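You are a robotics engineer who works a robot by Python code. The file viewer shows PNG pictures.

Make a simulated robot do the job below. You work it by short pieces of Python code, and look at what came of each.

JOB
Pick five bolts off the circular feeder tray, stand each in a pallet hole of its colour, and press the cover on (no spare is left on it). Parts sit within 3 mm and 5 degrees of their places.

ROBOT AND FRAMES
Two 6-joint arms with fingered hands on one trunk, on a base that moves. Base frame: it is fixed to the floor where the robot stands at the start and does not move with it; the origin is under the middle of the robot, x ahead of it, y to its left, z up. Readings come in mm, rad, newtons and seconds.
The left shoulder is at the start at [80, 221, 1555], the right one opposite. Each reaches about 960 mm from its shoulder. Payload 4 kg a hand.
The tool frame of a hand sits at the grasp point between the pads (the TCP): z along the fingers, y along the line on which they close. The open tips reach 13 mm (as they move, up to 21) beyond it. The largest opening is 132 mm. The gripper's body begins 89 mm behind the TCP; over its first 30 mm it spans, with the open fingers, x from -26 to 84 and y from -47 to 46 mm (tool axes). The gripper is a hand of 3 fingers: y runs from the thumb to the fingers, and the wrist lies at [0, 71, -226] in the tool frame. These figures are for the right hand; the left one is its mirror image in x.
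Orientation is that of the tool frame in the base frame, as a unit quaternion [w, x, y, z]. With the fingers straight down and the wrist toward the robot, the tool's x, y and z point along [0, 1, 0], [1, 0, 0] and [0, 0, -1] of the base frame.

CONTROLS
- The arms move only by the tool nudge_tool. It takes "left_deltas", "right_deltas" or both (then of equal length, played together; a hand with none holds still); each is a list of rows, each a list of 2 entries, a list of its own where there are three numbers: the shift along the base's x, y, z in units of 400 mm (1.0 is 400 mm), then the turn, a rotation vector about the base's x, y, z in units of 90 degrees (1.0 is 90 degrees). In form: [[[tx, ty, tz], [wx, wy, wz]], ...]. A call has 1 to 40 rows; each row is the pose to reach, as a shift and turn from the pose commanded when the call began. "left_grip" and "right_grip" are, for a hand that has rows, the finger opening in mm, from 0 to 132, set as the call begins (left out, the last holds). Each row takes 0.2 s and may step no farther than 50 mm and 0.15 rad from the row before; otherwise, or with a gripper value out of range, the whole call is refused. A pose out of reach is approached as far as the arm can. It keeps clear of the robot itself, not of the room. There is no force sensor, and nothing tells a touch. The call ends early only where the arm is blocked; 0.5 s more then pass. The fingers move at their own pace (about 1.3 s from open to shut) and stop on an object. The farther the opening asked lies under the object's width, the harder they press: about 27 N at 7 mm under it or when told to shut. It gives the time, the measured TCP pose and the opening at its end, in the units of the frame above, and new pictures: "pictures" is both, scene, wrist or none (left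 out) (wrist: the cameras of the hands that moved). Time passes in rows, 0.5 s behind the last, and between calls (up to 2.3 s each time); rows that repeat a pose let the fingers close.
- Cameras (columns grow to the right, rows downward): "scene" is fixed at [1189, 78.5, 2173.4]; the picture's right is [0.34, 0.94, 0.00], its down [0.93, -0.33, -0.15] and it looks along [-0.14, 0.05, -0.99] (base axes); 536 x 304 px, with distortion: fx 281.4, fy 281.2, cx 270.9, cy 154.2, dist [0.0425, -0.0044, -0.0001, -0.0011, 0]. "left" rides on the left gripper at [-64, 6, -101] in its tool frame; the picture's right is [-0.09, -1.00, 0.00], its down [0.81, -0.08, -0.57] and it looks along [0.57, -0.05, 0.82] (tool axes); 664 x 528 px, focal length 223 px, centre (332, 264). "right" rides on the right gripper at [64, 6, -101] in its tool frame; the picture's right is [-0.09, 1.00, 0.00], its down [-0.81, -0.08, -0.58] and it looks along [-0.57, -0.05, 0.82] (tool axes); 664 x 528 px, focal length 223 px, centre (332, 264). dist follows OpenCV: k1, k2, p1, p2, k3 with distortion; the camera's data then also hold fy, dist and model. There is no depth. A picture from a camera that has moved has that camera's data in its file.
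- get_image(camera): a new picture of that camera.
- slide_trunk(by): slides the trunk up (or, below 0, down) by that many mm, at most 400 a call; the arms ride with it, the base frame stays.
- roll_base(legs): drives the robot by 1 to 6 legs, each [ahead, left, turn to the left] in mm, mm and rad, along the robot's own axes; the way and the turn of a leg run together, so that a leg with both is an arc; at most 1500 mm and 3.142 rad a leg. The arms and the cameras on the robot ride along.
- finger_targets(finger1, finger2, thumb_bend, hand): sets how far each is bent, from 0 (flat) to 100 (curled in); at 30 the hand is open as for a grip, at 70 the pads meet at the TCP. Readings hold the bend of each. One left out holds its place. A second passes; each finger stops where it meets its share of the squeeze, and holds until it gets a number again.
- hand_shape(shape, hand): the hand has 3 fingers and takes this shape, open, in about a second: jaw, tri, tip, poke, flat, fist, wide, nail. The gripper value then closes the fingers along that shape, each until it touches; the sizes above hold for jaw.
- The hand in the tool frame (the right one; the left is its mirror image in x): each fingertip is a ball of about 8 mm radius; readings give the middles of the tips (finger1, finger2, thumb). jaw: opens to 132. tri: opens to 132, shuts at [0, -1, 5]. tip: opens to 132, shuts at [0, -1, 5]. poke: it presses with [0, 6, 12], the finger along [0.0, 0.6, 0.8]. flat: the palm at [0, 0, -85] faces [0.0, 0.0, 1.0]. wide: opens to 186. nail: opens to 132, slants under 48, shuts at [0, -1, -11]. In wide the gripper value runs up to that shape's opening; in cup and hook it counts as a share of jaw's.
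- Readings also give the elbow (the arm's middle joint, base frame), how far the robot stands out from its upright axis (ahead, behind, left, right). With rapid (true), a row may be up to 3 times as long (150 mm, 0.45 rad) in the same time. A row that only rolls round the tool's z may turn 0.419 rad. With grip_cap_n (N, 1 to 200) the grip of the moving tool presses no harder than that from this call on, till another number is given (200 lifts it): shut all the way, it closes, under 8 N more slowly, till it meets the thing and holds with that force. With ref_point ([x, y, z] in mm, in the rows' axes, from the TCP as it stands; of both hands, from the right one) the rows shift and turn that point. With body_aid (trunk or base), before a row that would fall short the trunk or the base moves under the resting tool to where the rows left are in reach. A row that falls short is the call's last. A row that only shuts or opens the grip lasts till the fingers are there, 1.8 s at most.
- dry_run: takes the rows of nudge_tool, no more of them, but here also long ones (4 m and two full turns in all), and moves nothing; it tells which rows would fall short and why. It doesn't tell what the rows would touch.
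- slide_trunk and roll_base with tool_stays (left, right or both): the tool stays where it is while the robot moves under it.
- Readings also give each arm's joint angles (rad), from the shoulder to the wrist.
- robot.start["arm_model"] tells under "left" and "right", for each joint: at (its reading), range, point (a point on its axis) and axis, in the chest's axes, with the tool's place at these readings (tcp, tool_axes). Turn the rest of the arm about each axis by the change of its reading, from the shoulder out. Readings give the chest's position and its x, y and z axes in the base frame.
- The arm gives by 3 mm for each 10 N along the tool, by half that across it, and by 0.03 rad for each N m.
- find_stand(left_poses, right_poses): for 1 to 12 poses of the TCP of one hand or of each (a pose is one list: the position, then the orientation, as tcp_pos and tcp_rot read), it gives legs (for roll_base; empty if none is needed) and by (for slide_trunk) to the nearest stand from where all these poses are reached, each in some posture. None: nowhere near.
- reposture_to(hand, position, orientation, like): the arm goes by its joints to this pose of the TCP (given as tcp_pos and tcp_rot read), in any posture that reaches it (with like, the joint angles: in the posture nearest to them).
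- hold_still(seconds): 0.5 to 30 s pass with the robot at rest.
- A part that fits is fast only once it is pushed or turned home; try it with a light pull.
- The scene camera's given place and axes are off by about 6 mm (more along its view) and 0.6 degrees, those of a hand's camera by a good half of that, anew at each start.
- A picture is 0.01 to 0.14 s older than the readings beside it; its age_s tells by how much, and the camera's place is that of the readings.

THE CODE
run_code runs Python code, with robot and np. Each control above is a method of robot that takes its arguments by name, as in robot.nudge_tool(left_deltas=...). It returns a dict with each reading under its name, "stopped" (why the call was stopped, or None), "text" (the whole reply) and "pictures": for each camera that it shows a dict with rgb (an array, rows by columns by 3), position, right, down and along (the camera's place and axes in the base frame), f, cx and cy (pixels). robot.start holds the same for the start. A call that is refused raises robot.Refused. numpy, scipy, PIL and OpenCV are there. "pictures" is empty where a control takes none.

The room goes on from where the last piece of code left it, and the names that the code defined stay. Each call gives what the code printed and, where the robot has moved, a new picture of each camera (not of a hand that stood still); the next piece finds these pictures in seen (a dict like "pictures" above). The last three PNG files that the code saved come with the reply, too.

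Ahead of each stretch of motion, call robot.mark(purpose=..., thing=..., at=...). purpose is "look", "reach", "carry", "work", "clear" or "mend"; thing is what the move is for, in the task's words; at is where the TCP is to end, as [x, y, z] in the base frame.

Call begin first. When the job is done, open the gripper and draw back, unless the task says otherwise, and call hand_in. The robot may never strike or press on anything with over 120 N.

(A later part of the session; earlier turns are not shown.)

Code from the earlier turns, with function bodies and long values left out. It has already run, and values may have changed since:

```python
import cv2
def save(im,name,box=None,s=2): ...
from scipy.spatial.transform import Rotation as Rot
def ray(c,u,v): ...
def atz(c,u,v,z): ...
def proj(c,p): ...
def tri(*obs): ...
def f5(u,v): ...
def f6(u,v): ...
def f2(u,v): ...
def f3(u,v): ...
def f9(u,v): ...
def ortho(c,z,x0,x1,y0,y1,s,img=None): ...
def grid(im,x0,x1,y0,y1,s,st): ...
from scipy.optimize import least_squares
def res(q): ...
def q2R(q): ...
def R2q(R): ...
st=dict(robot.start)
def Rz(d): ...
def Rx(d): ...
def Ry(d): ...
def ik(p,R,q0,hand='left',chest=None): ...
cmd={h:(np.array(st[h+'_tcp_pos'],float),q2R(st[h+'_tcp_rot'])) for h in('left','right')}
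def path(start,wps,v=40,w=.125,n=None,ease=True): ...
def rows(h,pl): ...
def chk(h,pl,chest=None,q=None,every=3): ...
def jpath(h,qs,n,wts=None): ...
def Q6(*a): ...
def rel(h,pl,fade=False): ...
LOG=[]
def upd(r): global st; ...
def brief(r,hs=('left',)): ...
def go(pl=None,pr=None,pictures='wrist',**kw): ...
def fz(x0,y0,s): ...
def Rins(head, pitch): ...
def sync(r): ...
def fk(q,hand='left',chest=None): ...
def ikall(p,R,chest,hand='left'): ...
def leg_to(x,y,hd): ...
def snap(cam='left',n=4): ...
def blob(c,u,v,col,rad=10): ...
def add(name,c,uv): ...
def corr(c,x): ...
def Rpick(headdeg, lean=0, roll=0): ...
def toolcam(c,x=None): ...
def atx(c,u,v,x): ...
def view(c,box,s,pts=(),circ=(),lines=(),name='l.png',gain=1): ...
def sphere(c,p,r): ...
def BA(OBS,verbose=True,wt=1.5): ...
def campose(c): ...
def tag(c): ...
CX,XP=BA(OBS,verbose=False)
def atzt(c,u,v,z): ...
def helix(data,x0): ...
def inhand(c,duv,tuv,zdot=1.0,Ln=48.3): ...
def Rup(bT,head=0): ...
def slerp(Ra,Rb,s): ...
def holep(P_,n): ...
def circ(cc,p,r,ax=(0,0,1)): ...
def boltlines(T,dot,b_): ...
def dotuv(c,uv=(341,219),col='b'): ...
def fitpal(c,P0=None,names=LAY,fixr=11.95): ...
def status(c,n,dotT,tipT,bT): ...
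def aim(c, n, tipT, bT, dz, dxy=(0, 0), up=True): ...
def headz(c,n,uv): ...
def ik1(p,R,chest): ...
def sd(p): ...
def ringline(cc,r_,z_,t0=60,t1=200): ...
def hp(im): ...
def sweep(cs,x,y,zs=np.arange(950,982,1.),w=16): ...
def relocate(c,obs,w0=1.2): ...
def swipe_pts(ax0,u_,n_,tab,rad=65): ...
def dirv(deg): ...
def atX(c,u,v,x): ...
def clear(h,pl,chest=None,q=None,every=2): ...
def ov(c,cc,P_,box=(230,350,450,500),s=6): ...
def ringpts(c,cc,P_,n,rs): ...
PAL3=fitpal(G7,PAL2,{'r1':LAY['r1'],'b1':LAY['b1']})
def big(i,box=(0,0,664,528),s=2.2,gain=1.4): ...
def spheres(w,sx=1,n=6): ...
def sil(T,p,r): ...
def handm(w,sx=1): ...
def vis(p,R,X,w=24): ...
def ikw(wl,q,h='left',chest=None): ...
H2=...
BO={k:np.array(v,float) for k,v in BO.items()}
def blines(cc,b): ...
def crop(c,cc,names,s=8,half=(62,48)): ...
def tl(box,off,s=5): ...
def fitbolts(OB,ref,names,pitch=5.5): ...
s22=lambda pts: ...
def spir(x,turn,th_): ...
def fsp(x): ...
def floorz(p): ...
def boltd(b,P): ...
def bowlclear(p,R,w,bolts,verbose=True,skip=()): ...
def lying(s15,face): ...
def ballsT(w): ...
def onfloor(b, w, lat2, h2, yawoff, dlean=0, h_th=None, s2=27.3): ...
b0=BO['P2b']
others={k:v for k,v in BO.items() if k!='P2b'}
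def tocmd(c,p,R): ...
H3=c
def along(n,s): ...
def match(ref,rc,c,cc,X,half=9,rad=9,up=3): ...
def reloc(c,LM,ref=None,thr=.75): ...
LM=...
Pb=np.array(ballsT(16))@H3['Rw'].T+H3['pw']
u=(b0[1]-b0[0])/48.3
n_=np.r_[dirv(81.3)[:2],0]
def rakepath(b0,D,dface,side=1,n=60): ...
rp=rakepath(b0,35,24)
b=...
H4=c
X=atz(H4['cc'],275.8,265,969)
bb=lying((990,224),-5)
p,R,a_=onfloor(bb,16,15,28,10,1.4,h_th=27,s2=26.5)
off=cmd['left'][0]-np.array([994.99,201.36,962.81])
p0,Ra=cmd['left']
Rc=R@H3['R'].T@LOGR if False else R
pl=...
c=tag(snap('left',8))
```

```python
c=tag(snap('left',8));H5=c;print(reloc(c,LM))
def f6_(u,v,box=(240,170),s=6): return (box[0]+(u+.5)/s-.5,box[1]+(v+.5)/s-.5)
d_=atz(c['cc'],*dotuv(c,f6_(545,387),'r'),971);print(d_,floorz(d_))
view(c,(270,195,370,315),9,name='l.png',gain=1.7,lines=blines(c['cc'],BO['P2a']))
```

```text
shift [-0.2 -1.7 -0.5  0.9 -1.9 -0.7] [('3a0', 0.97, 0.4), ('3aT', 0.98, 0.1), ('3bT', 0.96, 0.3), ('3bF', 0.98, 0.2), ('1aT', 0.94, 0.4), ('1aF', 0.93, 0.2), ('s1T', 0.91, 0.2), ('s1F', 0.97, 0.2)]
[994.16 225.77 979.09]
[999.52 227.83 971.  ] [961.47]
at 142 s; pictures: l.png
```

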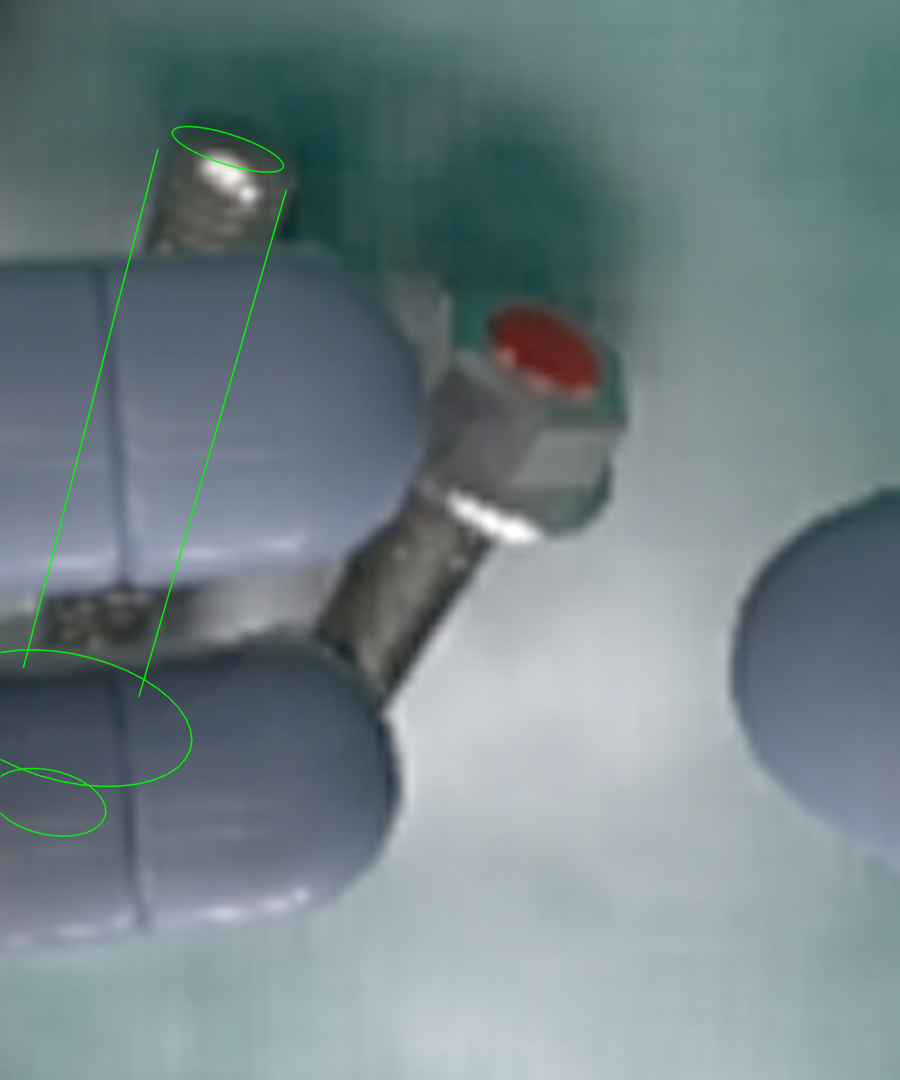

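```python
def fitlying(c,duv,edges,x0,hd=None):
    cc=c['cc']
    def f(x):
        b=lying(x[:2],x[2]);b=b+[0,0,x[3]];u=(b[1]-b[0])/48.3;r_=list((proj(cc,b[0])[0]-duv)/.4)
        for uv in edges:
            o,d=ray(cc,*uv);n=np.cross(d,u);n/=np.linalg.norm(n);r_.append((abs((b[0]-o)@n)-3.9)/.25)
        return np.r_[r_,x[3]/.5]
    s=least_squares(f,np.r_[x0,0]);print('bolt',s.x.round(1),s.fun.round(1));return lying(s.x[:2],s.x[2])+[0,0,s.x[3]],s.x
f9_=lambda u,v:f6_(u,v,(270,195),9)
b1_,x_=fitlying(H5,dotuv(H5,f6_(545,387),'r'),[f9_(497,543),f9_(392,697),f9_(415,492),f9_(328,608)],[985,233,-20]);print(b1_)
view(H5,(270,195,370,315),7,name='l.png',gain=1.7,lines=blines(H5['cc'],b1_))
for s_ in (3,15,21,27,40): print(s_,boltd(BO['P2a'],(b1_[0]+(b1_[1]-b1_[0])*s_/48.3)[None])+4)
for l,h2,yo,dl in [(8.8,15.6,13,-2),(9.2,15,13,-2),(9.5,14.5,13,-1),(10,14,12,-1)]:
    p,R,a_=onfloor(b1_,9,l,h2,yo,dl,h_th=9.5,s2=26);print(l,h2,a_,end='');bowlclear(p,R,9,{**others,'me':b1_})
```

```text
bolt [985.  232.  -17.5  -0.3] [ 1.3  0.8 -1.7 -2.4 -4.7 -1.1 -0.5]
[[999.21 227.49 970.66]
 [953.49 241.92 964.77]]
3 [21.96]
15 [19.66]
21 [18.66]
27 [17.61]
40 [12.11]
8.8 15.6 (np.float64(-4.5), np.float64(6.4), np.float64(-8.3))   [987.  233.1 962.6] floor 1.0(th0.0) trk0 8.3(f10.8) trk1 8.7(f12.0) P2a -0.6(f10.2) me -3.7(th0.0)
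9.2 15 (np.float64(-4.5), np.float64(6.4), np.float64(-6.9))   [987.1 233.2 962.2] floor 1.0(th0.0) trk0 7.1(f10.8) trk1 6.8(f12.0) P2a -1.4(f10.2) me -4.1(th0.0)
9.5 14.5 (np.float64(-4.5), np.float64(4.0), np.float64(-6.9))   [987.8 233.5 962.1] floor 1.0(th0.0) trk0 7.4(f10.8) trk1 7.3(f12.0) P2a -1.9(f20.2) me -4.5(th0.0)
10 14 (np.float64(-5.5), np.float64(3.9), np.float64(-5.7))   [987.7 233.5 961.8] floor 1.0(th0.0) trk0 6.5(f10.8) trk1 5.8(f12.0) P2a -2.7(f20.2) me -4.6(th0.0)
at 142 s; pictures: l.png
```

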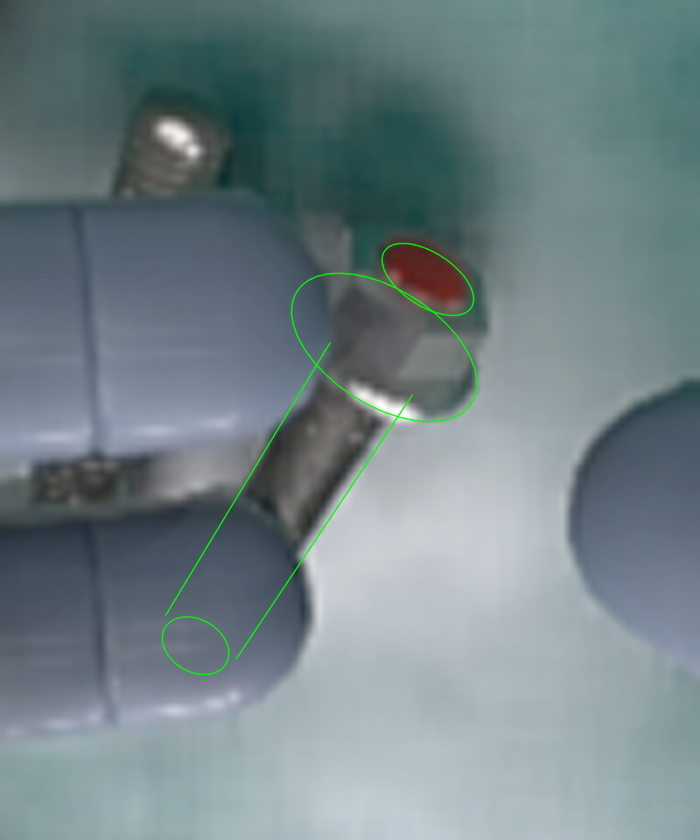

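```python
pA,RA,a_=onfloor(b1_,16,8.9,15.9,13,-1,h_th=10,s2=26.5);print(a_,end='');bowlclear(pA,RA,16,{**others,'me':b1_})
pc,Rc=tocmd(H5,pA,RA);print(pc-pA)
pl=[(pc+[1,-1,11],slerp(cmd['left'][1],Rc,.55)),(pc+[0,0,6],slerp(cmd['left'][1],Rc,.95)),(pc+[0,0,2],Rc),(pc,Rc)]
robot.mark(purpose='reach',thing='red bolt',at=pA.round().tolist())
r=go(pl=pl)
c=tag(snap('left',8));H6=c;print(reloc(c,LM),'wanted',pA);bowlclear(c['pw'],c['Rw'],16,{**others,'me':b1_})
view(c,(270,195,400,315),7,name='l.png',gain=1.7,lines=blines(c['cc'],b1_))
```

```text
(np.float64(-4.5), np.float64(4.0), np.float64(-5.7))   [986.8 228.7 963.6] floor 1.5(th0.0) chute 8.6(th2.0) P2a -0.4(f20.2) me -0.2(f10.0)
[ 2.01 -0.13 -0.8 ]
t 143.8 stopped None chest [117.8, 254.7, 1324.5] [112.8, 256.3, -0.545]
left [984.8 231.6 968.5] err [-4.   3.   5.6] rot err deg [-0.94 -0.76  1.42] w 16.2 q [0.375, 1.326, 0.0, 0.15, 0.62, -1.466, 1.639] tips [[-12.4, 16.8, -10.8], [11.5, 16.5, -11.1], [-0.5, -17.5, -12.4]]
shift [-0.4 -0.5  0.3  1.2 -1.6 -1.6] [('3a0', 0.84, 1.0), ('3aT', 0.98, 0.4), ('3bT', 0.94, 0.1), ('3bF', 0.95, 0.2), ('1aT', 0.86, 0.9), ('1aF', 0.84, 0.3), ('s1T', 0.84, 0.5), ('s1F', 0.93, 0.4)]
[985.82 228.81 970.25] wanted [986.78 228.74 963.65]
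   [985.8 228.8 970.2] floor 8.3(th0.0) P2a 3.3(f20.2) me 2.5(f10.0)
at 144 s; pictures: scene, left, l.png
```

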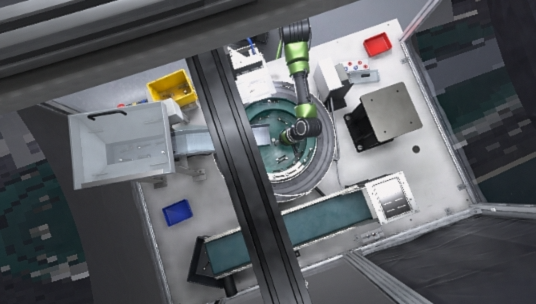

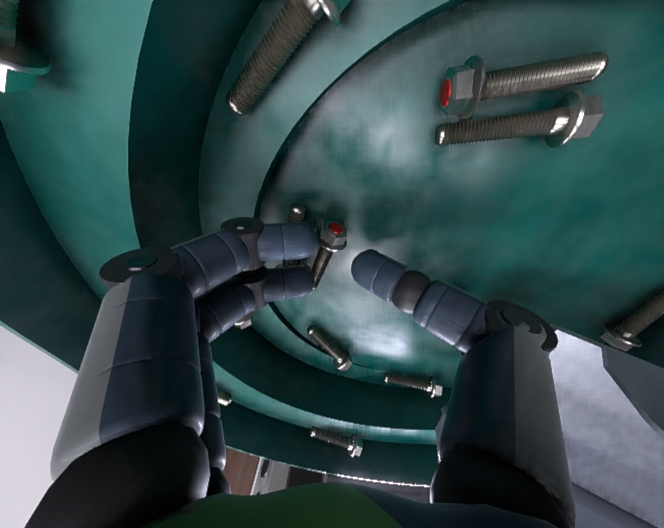

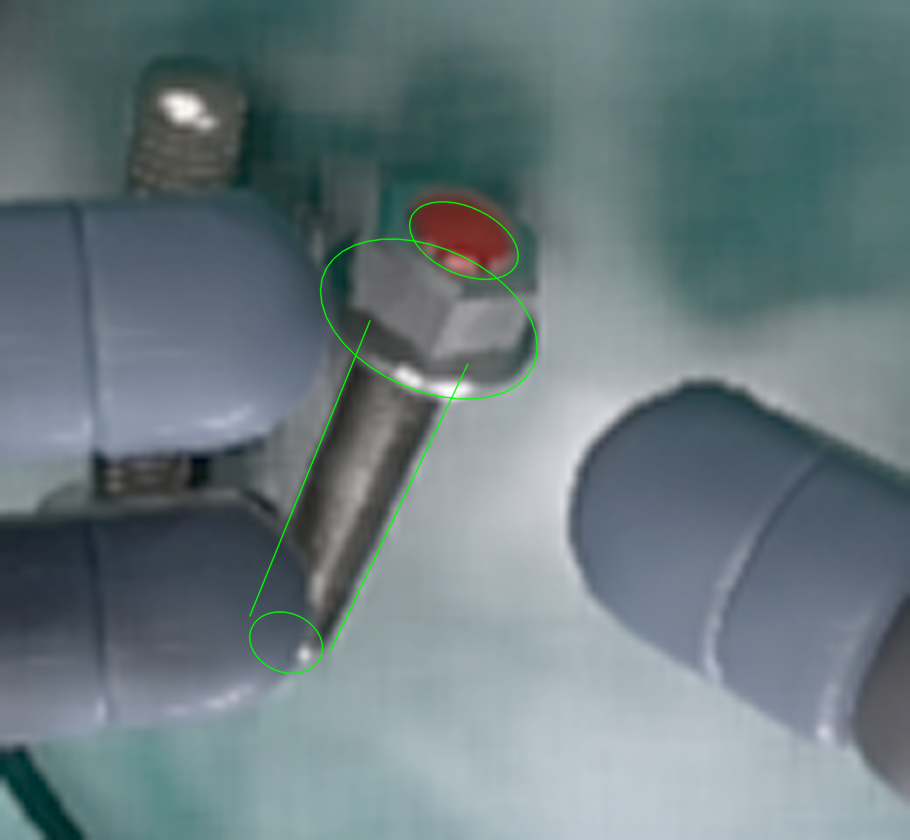

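```python
print(r['text'][:300])
bE=lying((990,204),15);pE,RE,aE=onfloor(bE,14,12.6,8,3,1.0,s2=27.5);print(aE)
bT0=np.array([.985,-.11,.14]);bT0/=np.linalg.norm(bT0);tipT0=np.array([32.2,-6.2,-6.])
for cz in (1324,1290,1260,1230):
    ch=[117.6,254.6,cz,-31.2];s=''
    for dl in (-1,1):
        p,R,a_=onfloor(b1_,16,8.9,15.9,13,dl,h_th=10.5,s2=26.5);q,e=ik(p+[2.5,-1,0],R,Q6(.4,1,.7,.6,-1.5,1.7),'left',ch);s+=' A%s q4 %.2f e%.1f'%(a_[1],q[3],e)
    q,e=ik(pE,RE,Q6(.4,1,.7,.6,-1.5,2),'left',ch);s+=' E q4 %.2f e%.1f |'%(q[3],e)
    for n in('r1','r2','r3'):
      for hd_ in(-5,10):
        R=Rup(bT0,hd_);q,e=ik(holep(PAL3,n)+[0,0,-10]-R@tipT0,R,Q6(1.7,.3,.8,1.2,-1.8,-.5),'left',ch);s+=' %s/%d %.2f,%.2f,%.2f,e%.0f'%(n,hd_,q[0],q[3],q[5],e)
    print(cz,s)
```

```text
time_s: 143.8
left_tcp_pos: [984.8, 231.6, 968.5]
left_tcp_rot: [-0.024, 0.028, 0.998, 0.043]
left_grip_width: 16.2
left_shape: nail
left_bend: [71.0, 71.0, 51.0]
left_fingertips: [[-12.4, 16.8, -10.8], [11.5, 16.5, -11.1], [-0.5, -17.5, -12.4]]
left_joint angles: [0.375, 1.326, 0.0, 0.15, 0.62, -1.
(np.float64(18.0), np.float64(2.1), np.float64(0.8))
1324  A4.0 q4 0.22 e11.0 A-0.8 q4 0.30 e0.0 E q4 0.60 e0.0 | r1/-5 1.77,0.77,-1.86,e0 r1/10 1.76,1.05,-1.65,e0 r2/-5 1.79,0.22,-1.76,e4 r2/10 1.78,0.79,-1.65,e0 r3/-5 1.74,0.22,-1.69,e18 r3/10 1.73,0.57,-1.59,e0
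1290  A4.0 q4 0.22 e7.6 A-0.8 q4 0.47 e0.0 E q4 0.68 e0.0 | r1/-5 1.77,0.99,-1.91,e0 r1/10 1.76,1.22,-1.68,e0 r2/-5 1.79,0.66,-1.88,e0 r2/10 1.78,1.01,-1.68,e0 r3/-5 1.74,0.22,-1.76,e2 r3/10 1.73,0.86,-1.63,e0
1260  A4.0 q4 0.22 e5.4 A-0.8 q4 0.53 e0.0 E q4 0.72 e0.0 | r1/-5 1.77,1.14,-1.95,e0 r1/10 1.76,1.35,-1.70,e0 r2/-5 1.79,0.88,-1.93,e0 r2/10 1.78,1.16,-1.71,e0 r3/-5 1.74,0.66,-1.87,e0 r3/10 1.73,1.03,-1.65,e0
1230  A4.0 q4 0.22 e4.1 A-0.8 q4 0.57 e0.0 E q4 0.75 e0.0 | r1/-5 1.77,1.27,-1.97,e0 r1/10 1.76,1.47,-1.72,e0 r2/-5 1.79,1.04,-1.97,e0 r2/10 1.78,1.29,-1.73,e0 r3/-5 1.74,0.87,-1.91,e0 r3/10 1.73,1.17,-1.67,e0
at 144 s; pictures: none, as the robot has not moved
```

```python
OFF=np.array([2.0,-0.1,-0.8])
pA,RA,a_=onfloor(b1_,16,8.9,15.9,12,1.4,h_th=10.8,s2=26.5);print(a_,end='');bowlclear(pA,RA,16,{**others,'me':b1_})
q,e=ik(pA+OFF,RA,np.array(st['left_joint angles']));print(q,e)
dR=H5['R'].T@LOGR if False else np.eye(3)
pl=[(pA+OFF+[0,0,5],slerp(cmd['left'][1],RA,.7)),(pA+OFF+[0,0,2],RA),(pA+OFF,RA)]
robot.mark(purpose='reach',thing='red bolt',at=pA.round().tolist())
r=go(pl=pl)
c=tag(snap('left',8));H7=c;print(reloc(c,LM),'wanted',pA);bowlclear(c['pw'],c['Rw'],16,{**others,'me':b1_})
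view(c,(270,195,400,315),7,name='l.png',gain=1.7,lines=blines(c['cc'],b1_))
```

```text
(np.float64(-5.5), np.float64(-1.8), np.float64(-6.4))   [987.8 228.6 964.7] floor 2.3(th0.0) chute 7.8(th2.0) P2a -0.4(f20.2) me 0.4(f10.0)
[ 0.36  1.18  0.    0.44  0.58 -1.54  1.65] 3.2968258560638585e-11
t 144.8 stopped None chest [116.2, 254.1, 1326.2] [112.8, 256.3, -0.545]
left [984.  231.8 969.6] err [-5.8  3.3  5.7] rot err deg [-1.07 -0.76  1.56] w 16.2 q [0.368, 1.058, 0.0, 0.702, 0.599, -1.627, 1.737] tips [[-12.4, 16.8, -10.8], [11.5, 16.5, -11.1], [-0.5, -17.5, -12.4]]
shift [-0.  -2.4  0.3  0.7  0.3 -0.2] [('3a0', 0.8, 1.4), ('3aT', 0.97, 0.7), ('3bT', 0.92, 0.1), ('3bF', 0.96, 0.4), ('1aT', 0.92, 0.5), ('1aF', 0.92, 0.1), ('s1T', 0.93, 0.3), ('s1F', 0.88, 0.7)]
[985.21 229.15 971.56] wanted [987.78 228.59 964.68]
   [985.2 229.2 971.6] P2a 2.3(f20.2) me 3.7(f10.0)
at 145 s; pictures: scene, left, l.png
```

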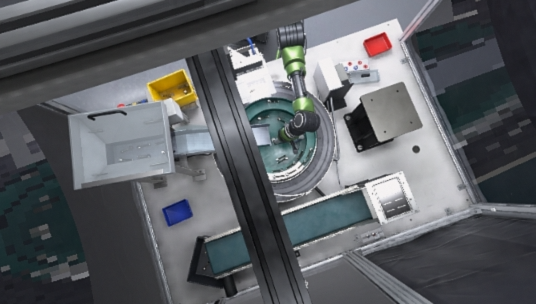

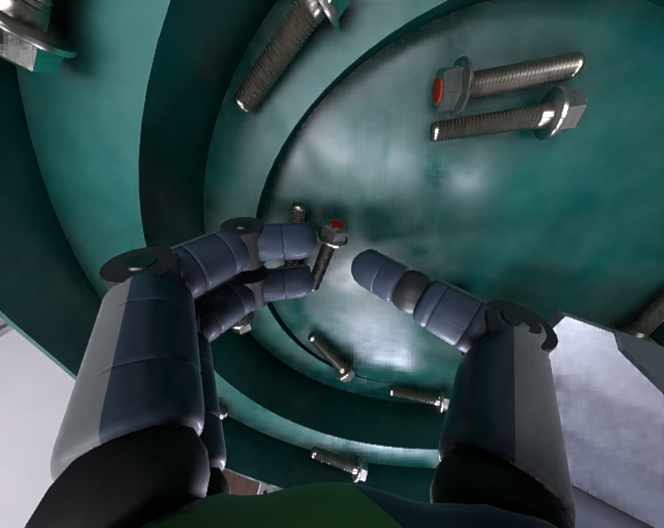

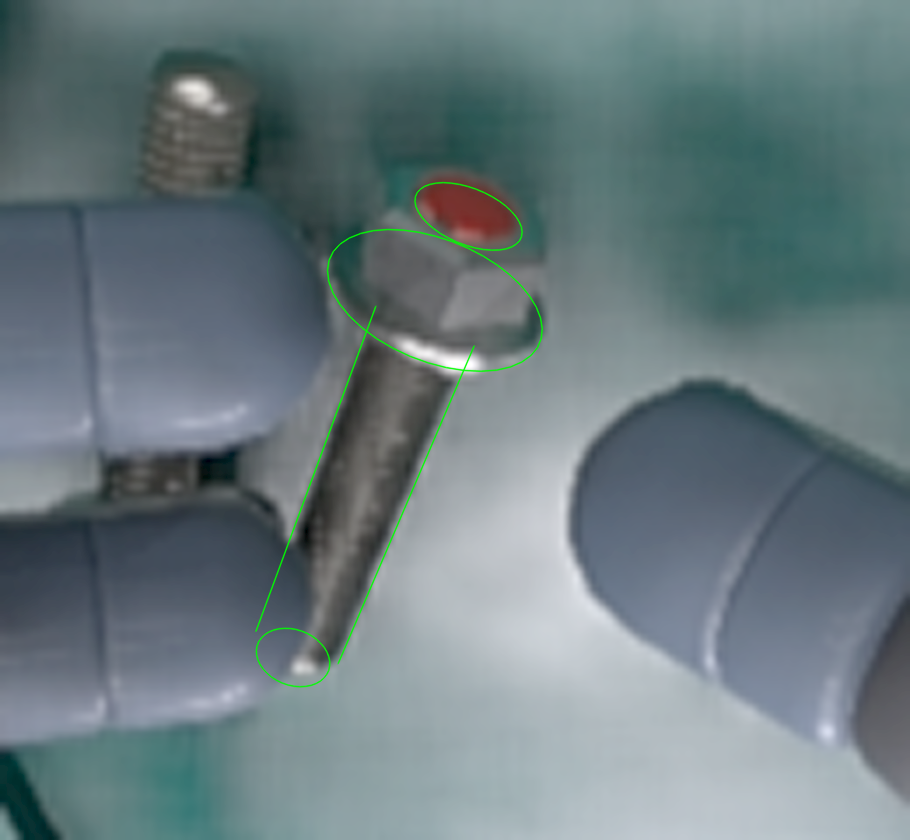

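```python
print([k for k in LOG[-2] if k not in LOG[-3]], LOG[-2]['text'][-400:])
cmd['left']=(H7['pw']+OFF,H7['Rw'].copy())
def tocmd(c,p,R):
    return p+(cmd['left'][0]-c['pw']),R@c['Rw'].T@cmd['left'][1]
b1_,x_=fitlying(H7,dotuv(H7,f6_(470,207,(270,195),7),'r'),[f6_(*p_,(270,195),7) for p_ in[(452,385),(342,655),(365,350),(298,540)]],[985,233,-20])
pA,RA,a_=onfloor(b1_,16,8.9,15.9,12,1.4,h_th=10.8,s2=27);print(a_,end='');bowlclear(pA,RA,16,{**others,'me':b1_})
pc,Rc=tocmd(H7,pA,RA);print(ik(pc,Rc,np.array(st['left_joint angles'])))
pl=[(pc+[0,0,3],Rc),(pc+[0,0,.8],Rc),(pc,Rc)]
robot.mark(purpose='reach',thing='red bolt',at=pA.round().tolist())
r=go(pl=pl)
c=tag(snap('left',8));H8=c;print(reloc(c,LM),'wanted',pA);bowlclear(c['pw'],c['Rw'],16,{**others,'me':b1_})
view(c,(270,195,400,315),7,name='l.png',gain=1.7,lines=blines(c['cc'],b1_))
```

```text
['left hand out of reach, approached as far as the arm can'] [0.958, -0.051, 0.0, 1.749, 0.105, -1.747, 0.265]
right_elbow: [69.5, 5.5, 950.6]
left joints allow a turn about the tool's z of: [0.0, 0.0]
trunk travel left (down, up): [-578.0, 262.0]
robot x, y, heading: [112.8, 256.3, -0.545]
stands out: [848.0, 290.0, 547.0, 658.0]
chest position: [117.8, 254.7, 1324.5]
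chest axes: [[0.8554, -0.518, -0.0027], [0.518, 0.8554, -0.0002], [0.0025, -0.0012, 1.0]]
bolt [985.2 231.9 -16.8  -0.2] [ 0.4  0.1 -1.2 -1.3 -1.5 -1.6 -0.4]
(np.float64(-4.8), np.float64(-1.8), np.float64(-6.4))   [987.6 228.7 964.7] floor 2.3(th0.0) chute 7.8(th2.0) P2a -0.3(f20.2) me 0.2(f10.0)
(array([ 0.36,  1.19,  0.  ,  0.41,  0.58, -1.51,  1.65]), np.float64(5.041267420973916e-13))
t 145.8 stopped None chest [116.3, 254.2, 1326.1] [112.8, 256.3, -0.545]
left [987.7 229.3 963.1] err [-1.9  0.7 -0.8] rot err deg [ 0.21 -0.14  0.08] w 16.2 q [0.361, 1.1, 0.0, 0.6, 0.578, -1.593, 1.709] tips [[-12.4, 16.8, -10.8], [11.5, 16.5, -11.1], [-0.5, -17.5, -12.4]]
shift [ 0.3 -1.7  1.  -0.9  2.8  0.2] [('3aT', 0.97, 0.6), ('3bT', 0.92, 0.4), ('3bF', 0.94, 0.5), ('1aT', 0.85, 0.9), ('1aF', 0.9, 0.8), ('s1T', 0.91, 0.9), ('s1F', 0.75, 6.1)]
[988.   227.85 965.04] wanted [987.6  228.67 964.68]
   [988.  227.9 965. ] floor 2.5(th0.0) chute 6.9(th2.0) P2a 0.5(f20.2) me -0.0(f10.0)
at 146 s; pictures: scene, left, l.png
```

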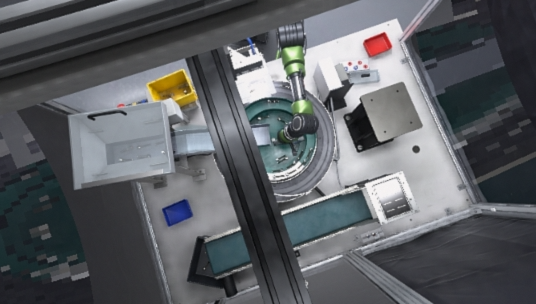

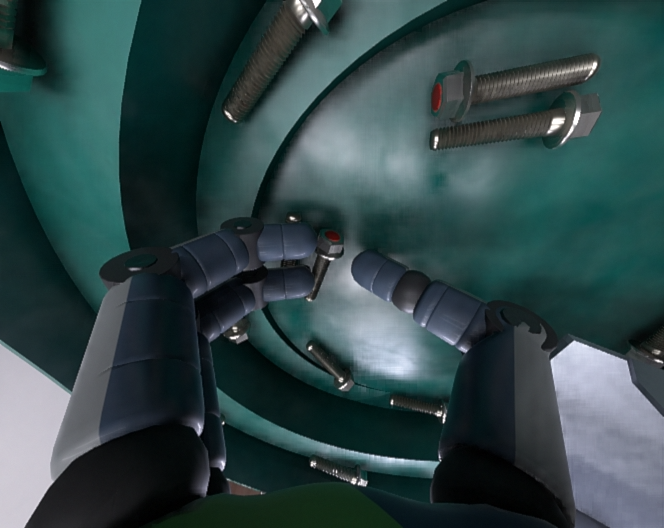

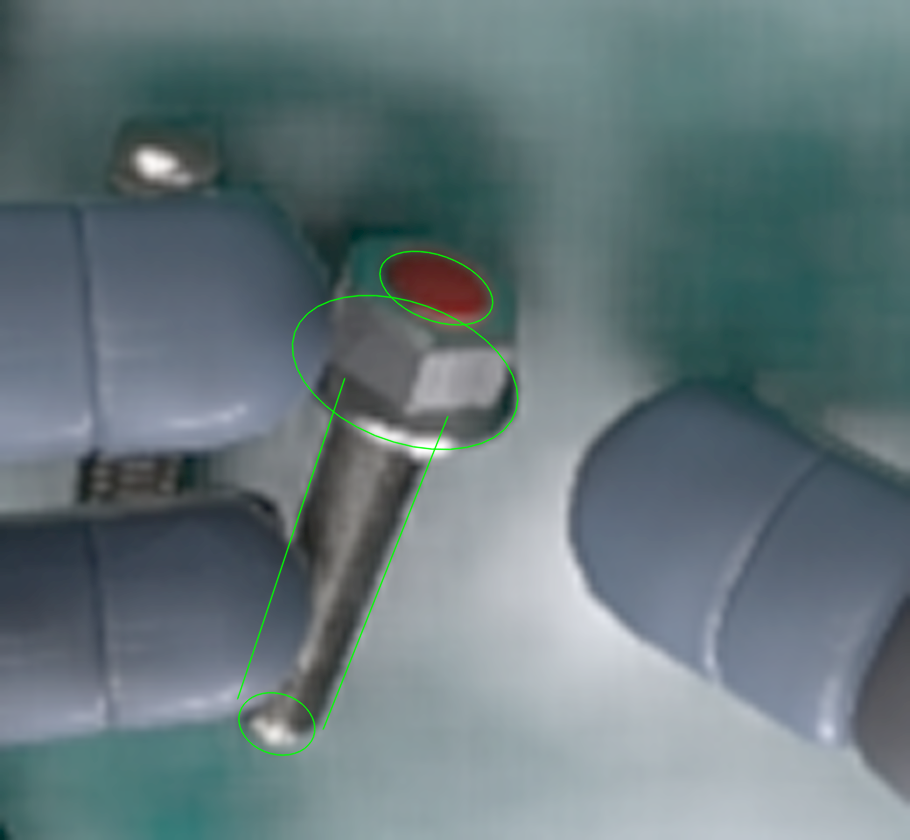

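```python
_go=go
def go(*a,**k):
    r=_go(*a,**k)
    for kk in r:
        if 'out of reach' in kk: print('!!!',kk,r[kk])
    return r
p,R=cmd['left']
robot.mark(purpose='reach',thing='red bolt',at=pA.round().tolist())
r=go(pl=[(p+[0,0,-.3],R)]*4,left_grip=0,grip_cap_n=5)
c=tag(snap('left',8));H9=c;print(reloc(c,LM))
view(c,(270,195,400,315),7,name='l.png',gain=1.7,lines=blines(c['cc'],b1_))
```

```text
t 147.3 stopped None chest [116.3, 254.2, 1326.2] [112.8, 256.3, -0.545]
left [987.7 229.3 963.3] err [-1.9  0.7 -0.3] rot err deg [ 0.21 -0.14  0.08] w 2.9 q [0.361, 1.1, 0.0, 0.602, 0.578, -1.593, 1.709] tips [[-11.9, 11.2, -10.5], [12.3, 7.5, -11.8], [-0.2, -9.3, -11.8]]
shift [-0.  -2.1  0.7  1.9  0.7 -0.7] [('3aT', 0.95, 0.6), ('3bT', 0.92, 0.2), ('3bF', 0.95, 0.7), ('1aT', 0.85, 0.9), ('1aF', 0.89, 0.1), ('s1T', 0.89, 0.3)]
[987.98 227.89 964.87]
at 147 s; pictures: scene, left, l.png
```

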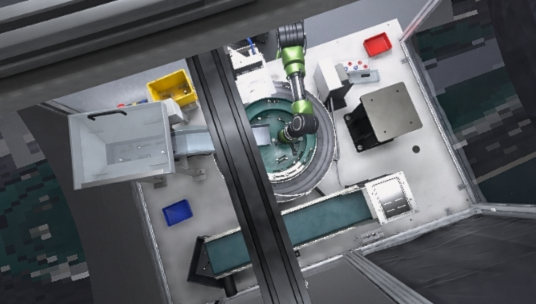

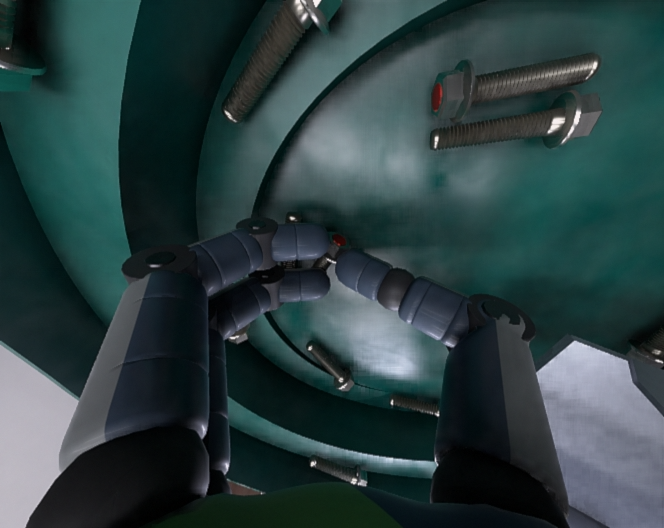

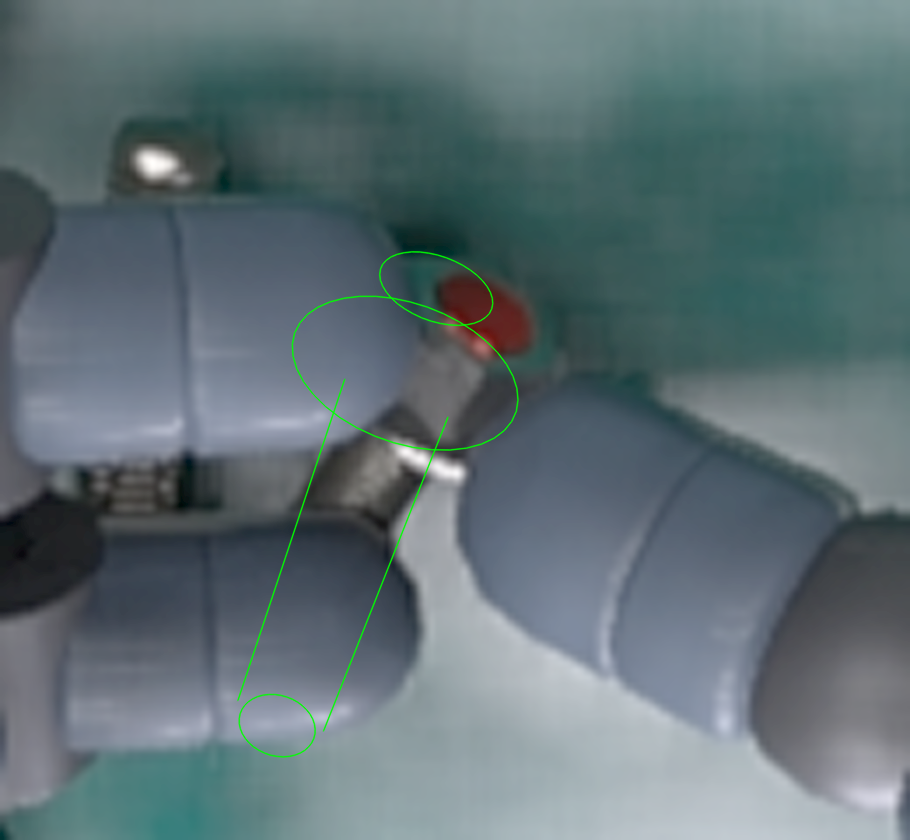

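```python
f7_=lambda u,v:f6_(u,v,(270,195),7)
b2_,x_=fitlying(H9,dotuv(H9,f7_(487,315),'r'),[f7_(*p_) for p_ in[(418,482),(392,522),(345,448),(298,505)]],[983,230,-30]);print(b2_)
u2=(b2_[1]-b2_[0])/48.3;n2=np.r_[dirv(x_[2]+90)[:2],0]
for x in np.array(st['left_fingertips'])@H9['Rw'].T+H9['pw']: print('s %.1f lat %.1f h %.1f'%((x-b2_[0])@u2,(x-b2_[0])@n2,x[2]-floorz(x)[0]),'gap',(boltd(b2_,x[None])-8).round(1))
print([(boltd(BO['P2a'],(b2_[0]+u2*s_)[None])-4).round(1) for s_ in (35,40,44,48)])
view(H9,(270,195,400,315),7,name='l.png',gain=1.7,lines=blines(H9['cc'],b2_)+blines(H9['cc'],BO['P2a']))
```

```text
bolt [984.4 231.3 -28.3  -0.4] [-0.3 -0.3 -3.6 -2.8 -4.  -1.8 -0.8]
[[997.56 224.19 970.97]
 [955.48 246.88 964.1 ]]
s 2.7 lat 12.4 h 16.5 gap [-1.2]
s 23.1 lat -0.8 h 15.4 gap [-2.5]
s 5.4 lat -11.1 h 12.2 gap [-3.9]
[array([2.4]), array([0.7]), array([1.2]), array([0.7])]
at 147 s; pictures: l.png
```

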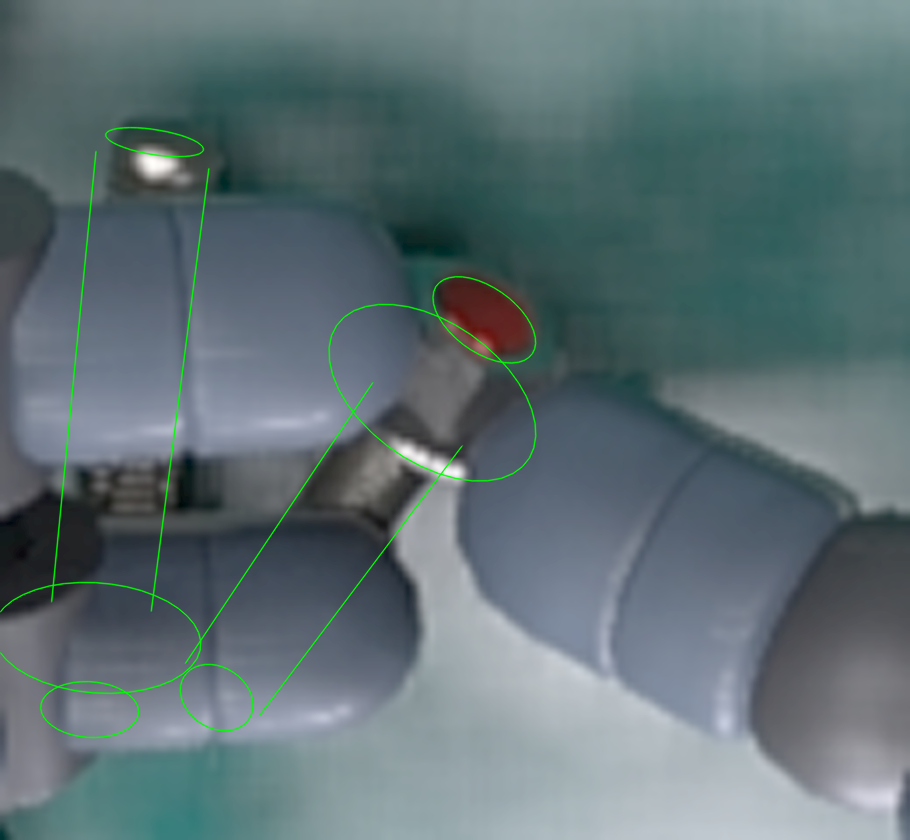

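```python
def slidepath(c,B,s0,f0,wps):
    # keep the fingertips' heights over the floor while the hand moves in the plane; wps: (xy of the reference point, facing, extra height)
    P0_=B@c['Rw'].T+c['pw'];h0=P0_[:,2]-floorz(P0_);out=[]
    for xy,f,dz in wps:
        Rr_=Rz(f-f0);ref=np.r_[s0,P0_[:,2].mean()];ref2=np.r_[xy,ref[2]]
        def pose(x):
            Q=Rot.from_rotvec([x[0],x[1],0]).as_matrix()@Rr_;return ref2+[0,0,x[2]]+Q@(c['pw']-ref),Q@c['Rw']
        def f_(x):
            p,R=pose(x);P=B@R.T+p;return P[:,2]-floorz(P)-h0-dz
        out.append(pose(least_squares(f_,[0,0,0.]).x))
    return out
B=np.array(st['left_fingertips']);s0=x_[:2];f0=x_[2];sE=np.array([991,203.]);fE=28
ks=[.04,.14,.28,.43,.58,.72,.85,.95,1]
wps=[(s0+(sE-s0)*k+np.array([-2.5,0])*np.sin(np.pi*k),f0+(fE-f0)*k,.4) for k in ks]
W=slidepath(H9,B,s0,f0,wps);q=np.array(st['left_joint angles']);pl=[]
for (p,R),w_ in zip(W,wps):
    pc,Rc=tocmd(H9,p,R);q,e=ik(pc,Rc,q);pl.append((pc,Rc));print(q[[3,5,6]].round(2),round(e,1),'tip-P2a',(boltd(BO['P2a'],lying(w_[0],w_[1])[1:])-4).round(1),end='');bowlclear(p,R,5,others,skip=('floor',))
t=robot.dry_run(left_deltas=rows('left',pl))['text'];print(t[:60])
if 'fall short' not in t:
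    robot.mark(purpose='work',thing='red bolt',at=p.round().tolist())
    r=go(pl=pl)
    c=tag(snap('left',8));H10=c;print(reloc(c,LM),'wanted',p)
    view(c,(270,195,400,315),7,name='l.png',gain=1.7,lines=blines(c['cc'],lying(sE,fE)))
```

```text
[ 0.42 -1.5   1.69] 0.0 tip-P2a [2.4]   [988.  226.9 965.4] P2a 2.7(f20.7)
[ 0.44 -1.47  1.8 ] 0.0 tip-P2a [7.7]   [988.1 224.5 965.6] chute 7.8(th2.0) P2a 2.9(f20.8)
[ 0.45 -1.41  1.94] 0.0 tip-P2a [15.5]   [988.3 221.2 966. ] P2a 4.4(f21.0)
[ 0.43 -1.35  2.08] 0.0 tip-P2a [24.]   [988.8 217.7 966.3] P2a 7.8(f21.0)
[ 0.36 -1.27  2.22] 0.0 tip-P2a [32.1]   [989.7 214.2 966.6] 
[ 0.22 -1.16  2.34] 0.3 tip-P2a [39.7]   [990.9 210.9 966.9] 
[ 0.22 -1.12  2.49] 2.4 tip-P2a [46.9]   [992.4 207.8 967.1] 
[ 0.22 -1.1   2.6 ] 4.3 tip-P2a [52.4]   [993.5 205.4 967.2] 
[ 0.22 -1.08  2.66] 5.4 tip-P2a [55.1]   [994.1 204.2 967.2] 
every row is in reach
left fingertips at the last pose, as n
t 149.9 stopped None chest [118.3, 254.6, 1325.0] [112.8, 256.3, -0.545]
left [995.1 207.  966.4] err [-0.6  2.1  0.4] rot err deg [ 0.14  0.02 -0.15] w 2.8 q [0.295, 1.26, 0.0, 0.295, 0.248, -1.147, 2.674] tips [[-11.9, 11.2, -10.5], [12.3, 7.5, -11.8], [-0.2, -9.3, -11.8]]
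shift [-0.  -3.   0.4  0.8  1.2 -5. ] [('3a0', 0.82, 0.3), ('3aT', 0.94, 0.7), ('3bT', 0.84, 0.4), ('s1F', 0.89, 0.3)]
[994.56 203.37 966.46] wanted [994.12 204.21 967.25]
at 150 s; pictures: scene, left, l.png
```

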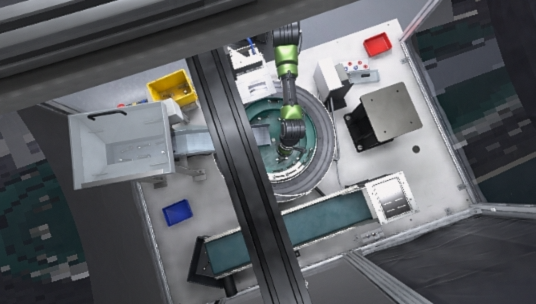

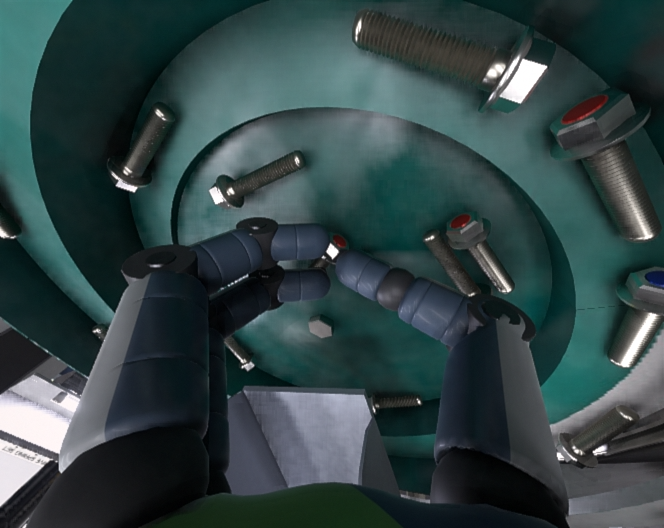

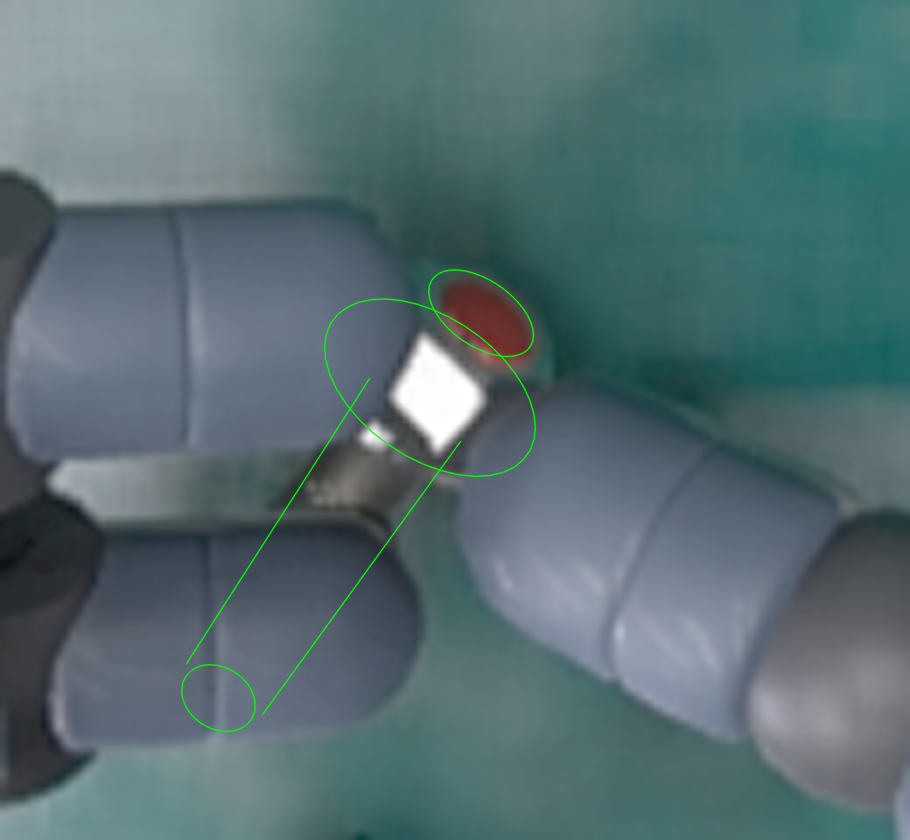

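```python
b3_,x_=fitlying(H10,dotuv(H10,f7_(487,322),'r'),[f7_(*p_) for p_ in[(412,485),(380,512),(340,445),(278,502)]],[991,203,22])
p,R,a_=onfloor(b3_,22,18,19,0,1.0,s2=27.5);print(a_,end='');bowlclear(p,R,22,{**others,'me':b3_})
pF,RF,a_=onfloor(b3_,22,17,8,0,1.0,s2=27.5);print(a_,end='');bowlclear(pF,RF,22,{**others,'me':b3_})
q=np.array(st['left_joint angles']);print(ik(*tocmd(H10,pF,RF),q))
pc,Rc=tocmd(H10,p,R);p0,Ra=cmd['left']
pl=[(p0+[0,0,3.5],Ra),(p0+[0,0,5],slerp(Ra,Rc,.08)),(p0*.7+pc*.3+[0,0,3.5],slerp(Ra,Rc,.33)),(p0*.4+pc*.6+[0,0,2.5],slerp(Ra,Rc,.6)),(p0*.1+pc*.9+[0,0,1],slerp(Ra,Rc,.86)),(pc,Rc)]
t=robot.dry_run(left_deltas=rows('left',pl))['text'];print(t[:60])
if 'fall short' not in t:
    robot.mark(purpose='reach',thing='red bolt',at=p.round().tolist())
    r=go(pl=pl,left_grip=22)
    c=tag(snap('left',8));H11=c;print(reloc(c,LM),'wanted',p)
    view(c,(270,195,400,315),7,name='l.png',gain=1.7,lines=blines(c['cc'],b3_))
```

```text
bolt [990.1 202.9  23.3  -0.4] [-0.1 -0.1 -2.3 -4.1 -4.9 -1.2 -0.8]
(np.float64(23.3), np.float64(2.3), np.float64(0.5))   [989.7 201.6 972.5] me 4.9(f10.0)
(np.float64(23.3), np.float64(2.3), np.float64(0.4))   [990.1 200.7 961.5] floor -0.0(th0.0) P2a 4.0(f11.0) me 1.2(f10.0)
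(array([ 0.36,  1.05,  0.  ,  0.66,  0.61, -1.34,  2.16]), np.float64(4.663311874917593e-13))
every row is in reach
left fingertips at the last pose, as n
t 151.5 stopped None chest [118.4, 254.8, 1325.0] [112.8, 256.3, -0.545]
left [989.8 205.5 971.3] err [-1.1  2.4 -0.7] rot err deg [ 0.16 -0.26  0.35] w 21.7 q [0.358, 1.007, 0.0, 0.792, 0.595, -1.403, 2.206] tips [[-12.0, 19.1, -10.0], [11.9, 18.9, -11.2], [-0.2, -19.8, -12.2]]
shift [-0.4 -3.9  1.2  0.9  3.5 -0.4] [('3a0', 0.95, 0.1), ('3aT', 0.94, 0.3), ('3bT', 0.98, 0.3), ('3bF', 0.93, 0.3), ('1aF', 0.92, 0.2), ('s1T', 0.84, 0.1), ('s1F', 0.94, 0.1)]
[988.86 201.51 972.49] wanted [989.72 201.58 972.5 ]
at 151 s; pictures: scene, left, l.png
```

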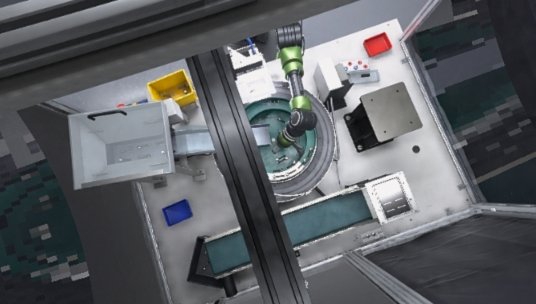

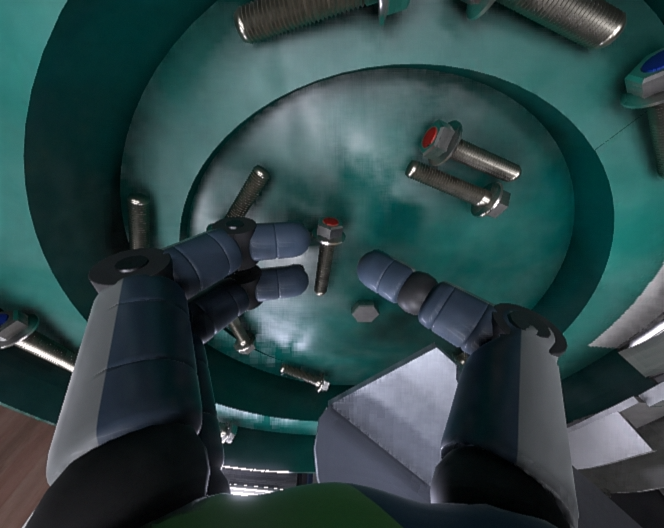

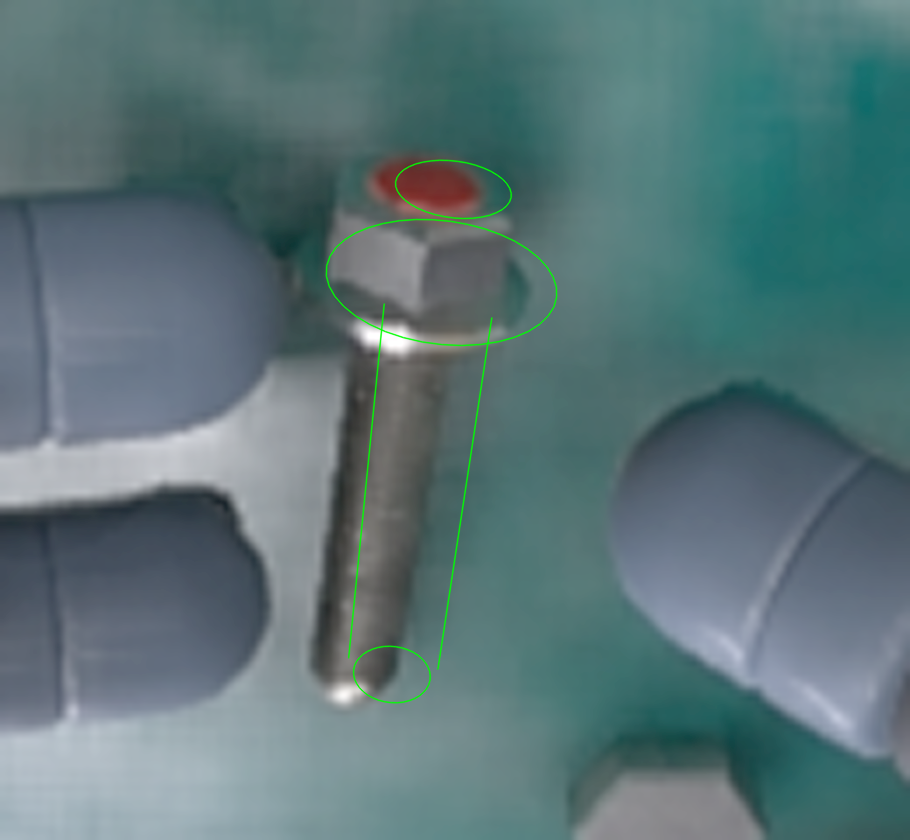

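```python
b4_,x_=fitlying(H11,dotuv(H11,f7_(425,185),'r'),[f7_(*p_) for p_ in[(449,360),(399,660),(349,360),(312,660)]],[989,205,22])
pF,RF,a_=onfloor(b4_,22,17.8,7.4,0,1.0,h_th=7.8,s2=27.7);print(a_,end='');bowlclear(pF,RF,22,{**others,'me':b4_})
pc,Rc=tocmd(H11,pF,RF)
pl=[(pc+[0,0,7.5],Rc),(pc+[0,0,3.5],Rc),(pc+[0,0,1],Rc),(pc,Rc)]
robot.mark(purpose='reach',thing='red bolt',at=pF.round().tolist())
r=go(pl=pl)
c=tag(snap('left',8));H12=c;print(reloc(c,LM),'wanted',pF);bowlclear(c['pw'],c['Rw'],22,{**others,'me':b4_})
view(c,(270,195,400,325),7,name='l.png',gain=1.7,lines=blines(c['cc'],b4_))
```

```text
bolt [989.  205.   21.6  -0.1] [-0.3 -0.  -1.1 -0.5 -0.7 -0.6 -0.2]
(np.float64(21.6), np.float64(2.0), np.float64(0.8))   [988.5 203.4 960.8] floor -0.7(th0.0) P2a 1.8(f11.0) me 1.9(f10.0)
t 152.6 stopped None chest [118.3, 254.6, 1325.0] [112.8, 256.3, -0.545]
left [987.4 206.9 959.9] err [-3.1  1.9 -0.4] rot err deg [ 0.18 -0.16 -0.06] w 21.7 q [0.363, 1.005, 0.0, 0.763, 0.618, -1.398, 2.149] tips [[-12.0, 19.1, -10.0], [11.9, 18.9, -11.2], [-0.2, -19.8, -12.2]]
shift [ 0.8 -3.3 -0.2  1.3 -0.1 -3.5] [('3a0', 0.93, 1.1), ('3aT', 0.93, 0.4), ('3bT', 0.96, 0.3), ('3bF', 0.9, 0.4), ('1aF', 0.86, 0.3), ('s1T', 0.78, 0.2), ('s1F', 0.9, 0.2)]
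[988.43 203.61 960.73] wanted [988.48 203.39 960.78]
   [988.4 203.6 960.7] floor -0.7(th0.0) P2a 1.6(f11.0) me 2.1(f10.0)
at 153 s; pictures: scene, left, l.png
```

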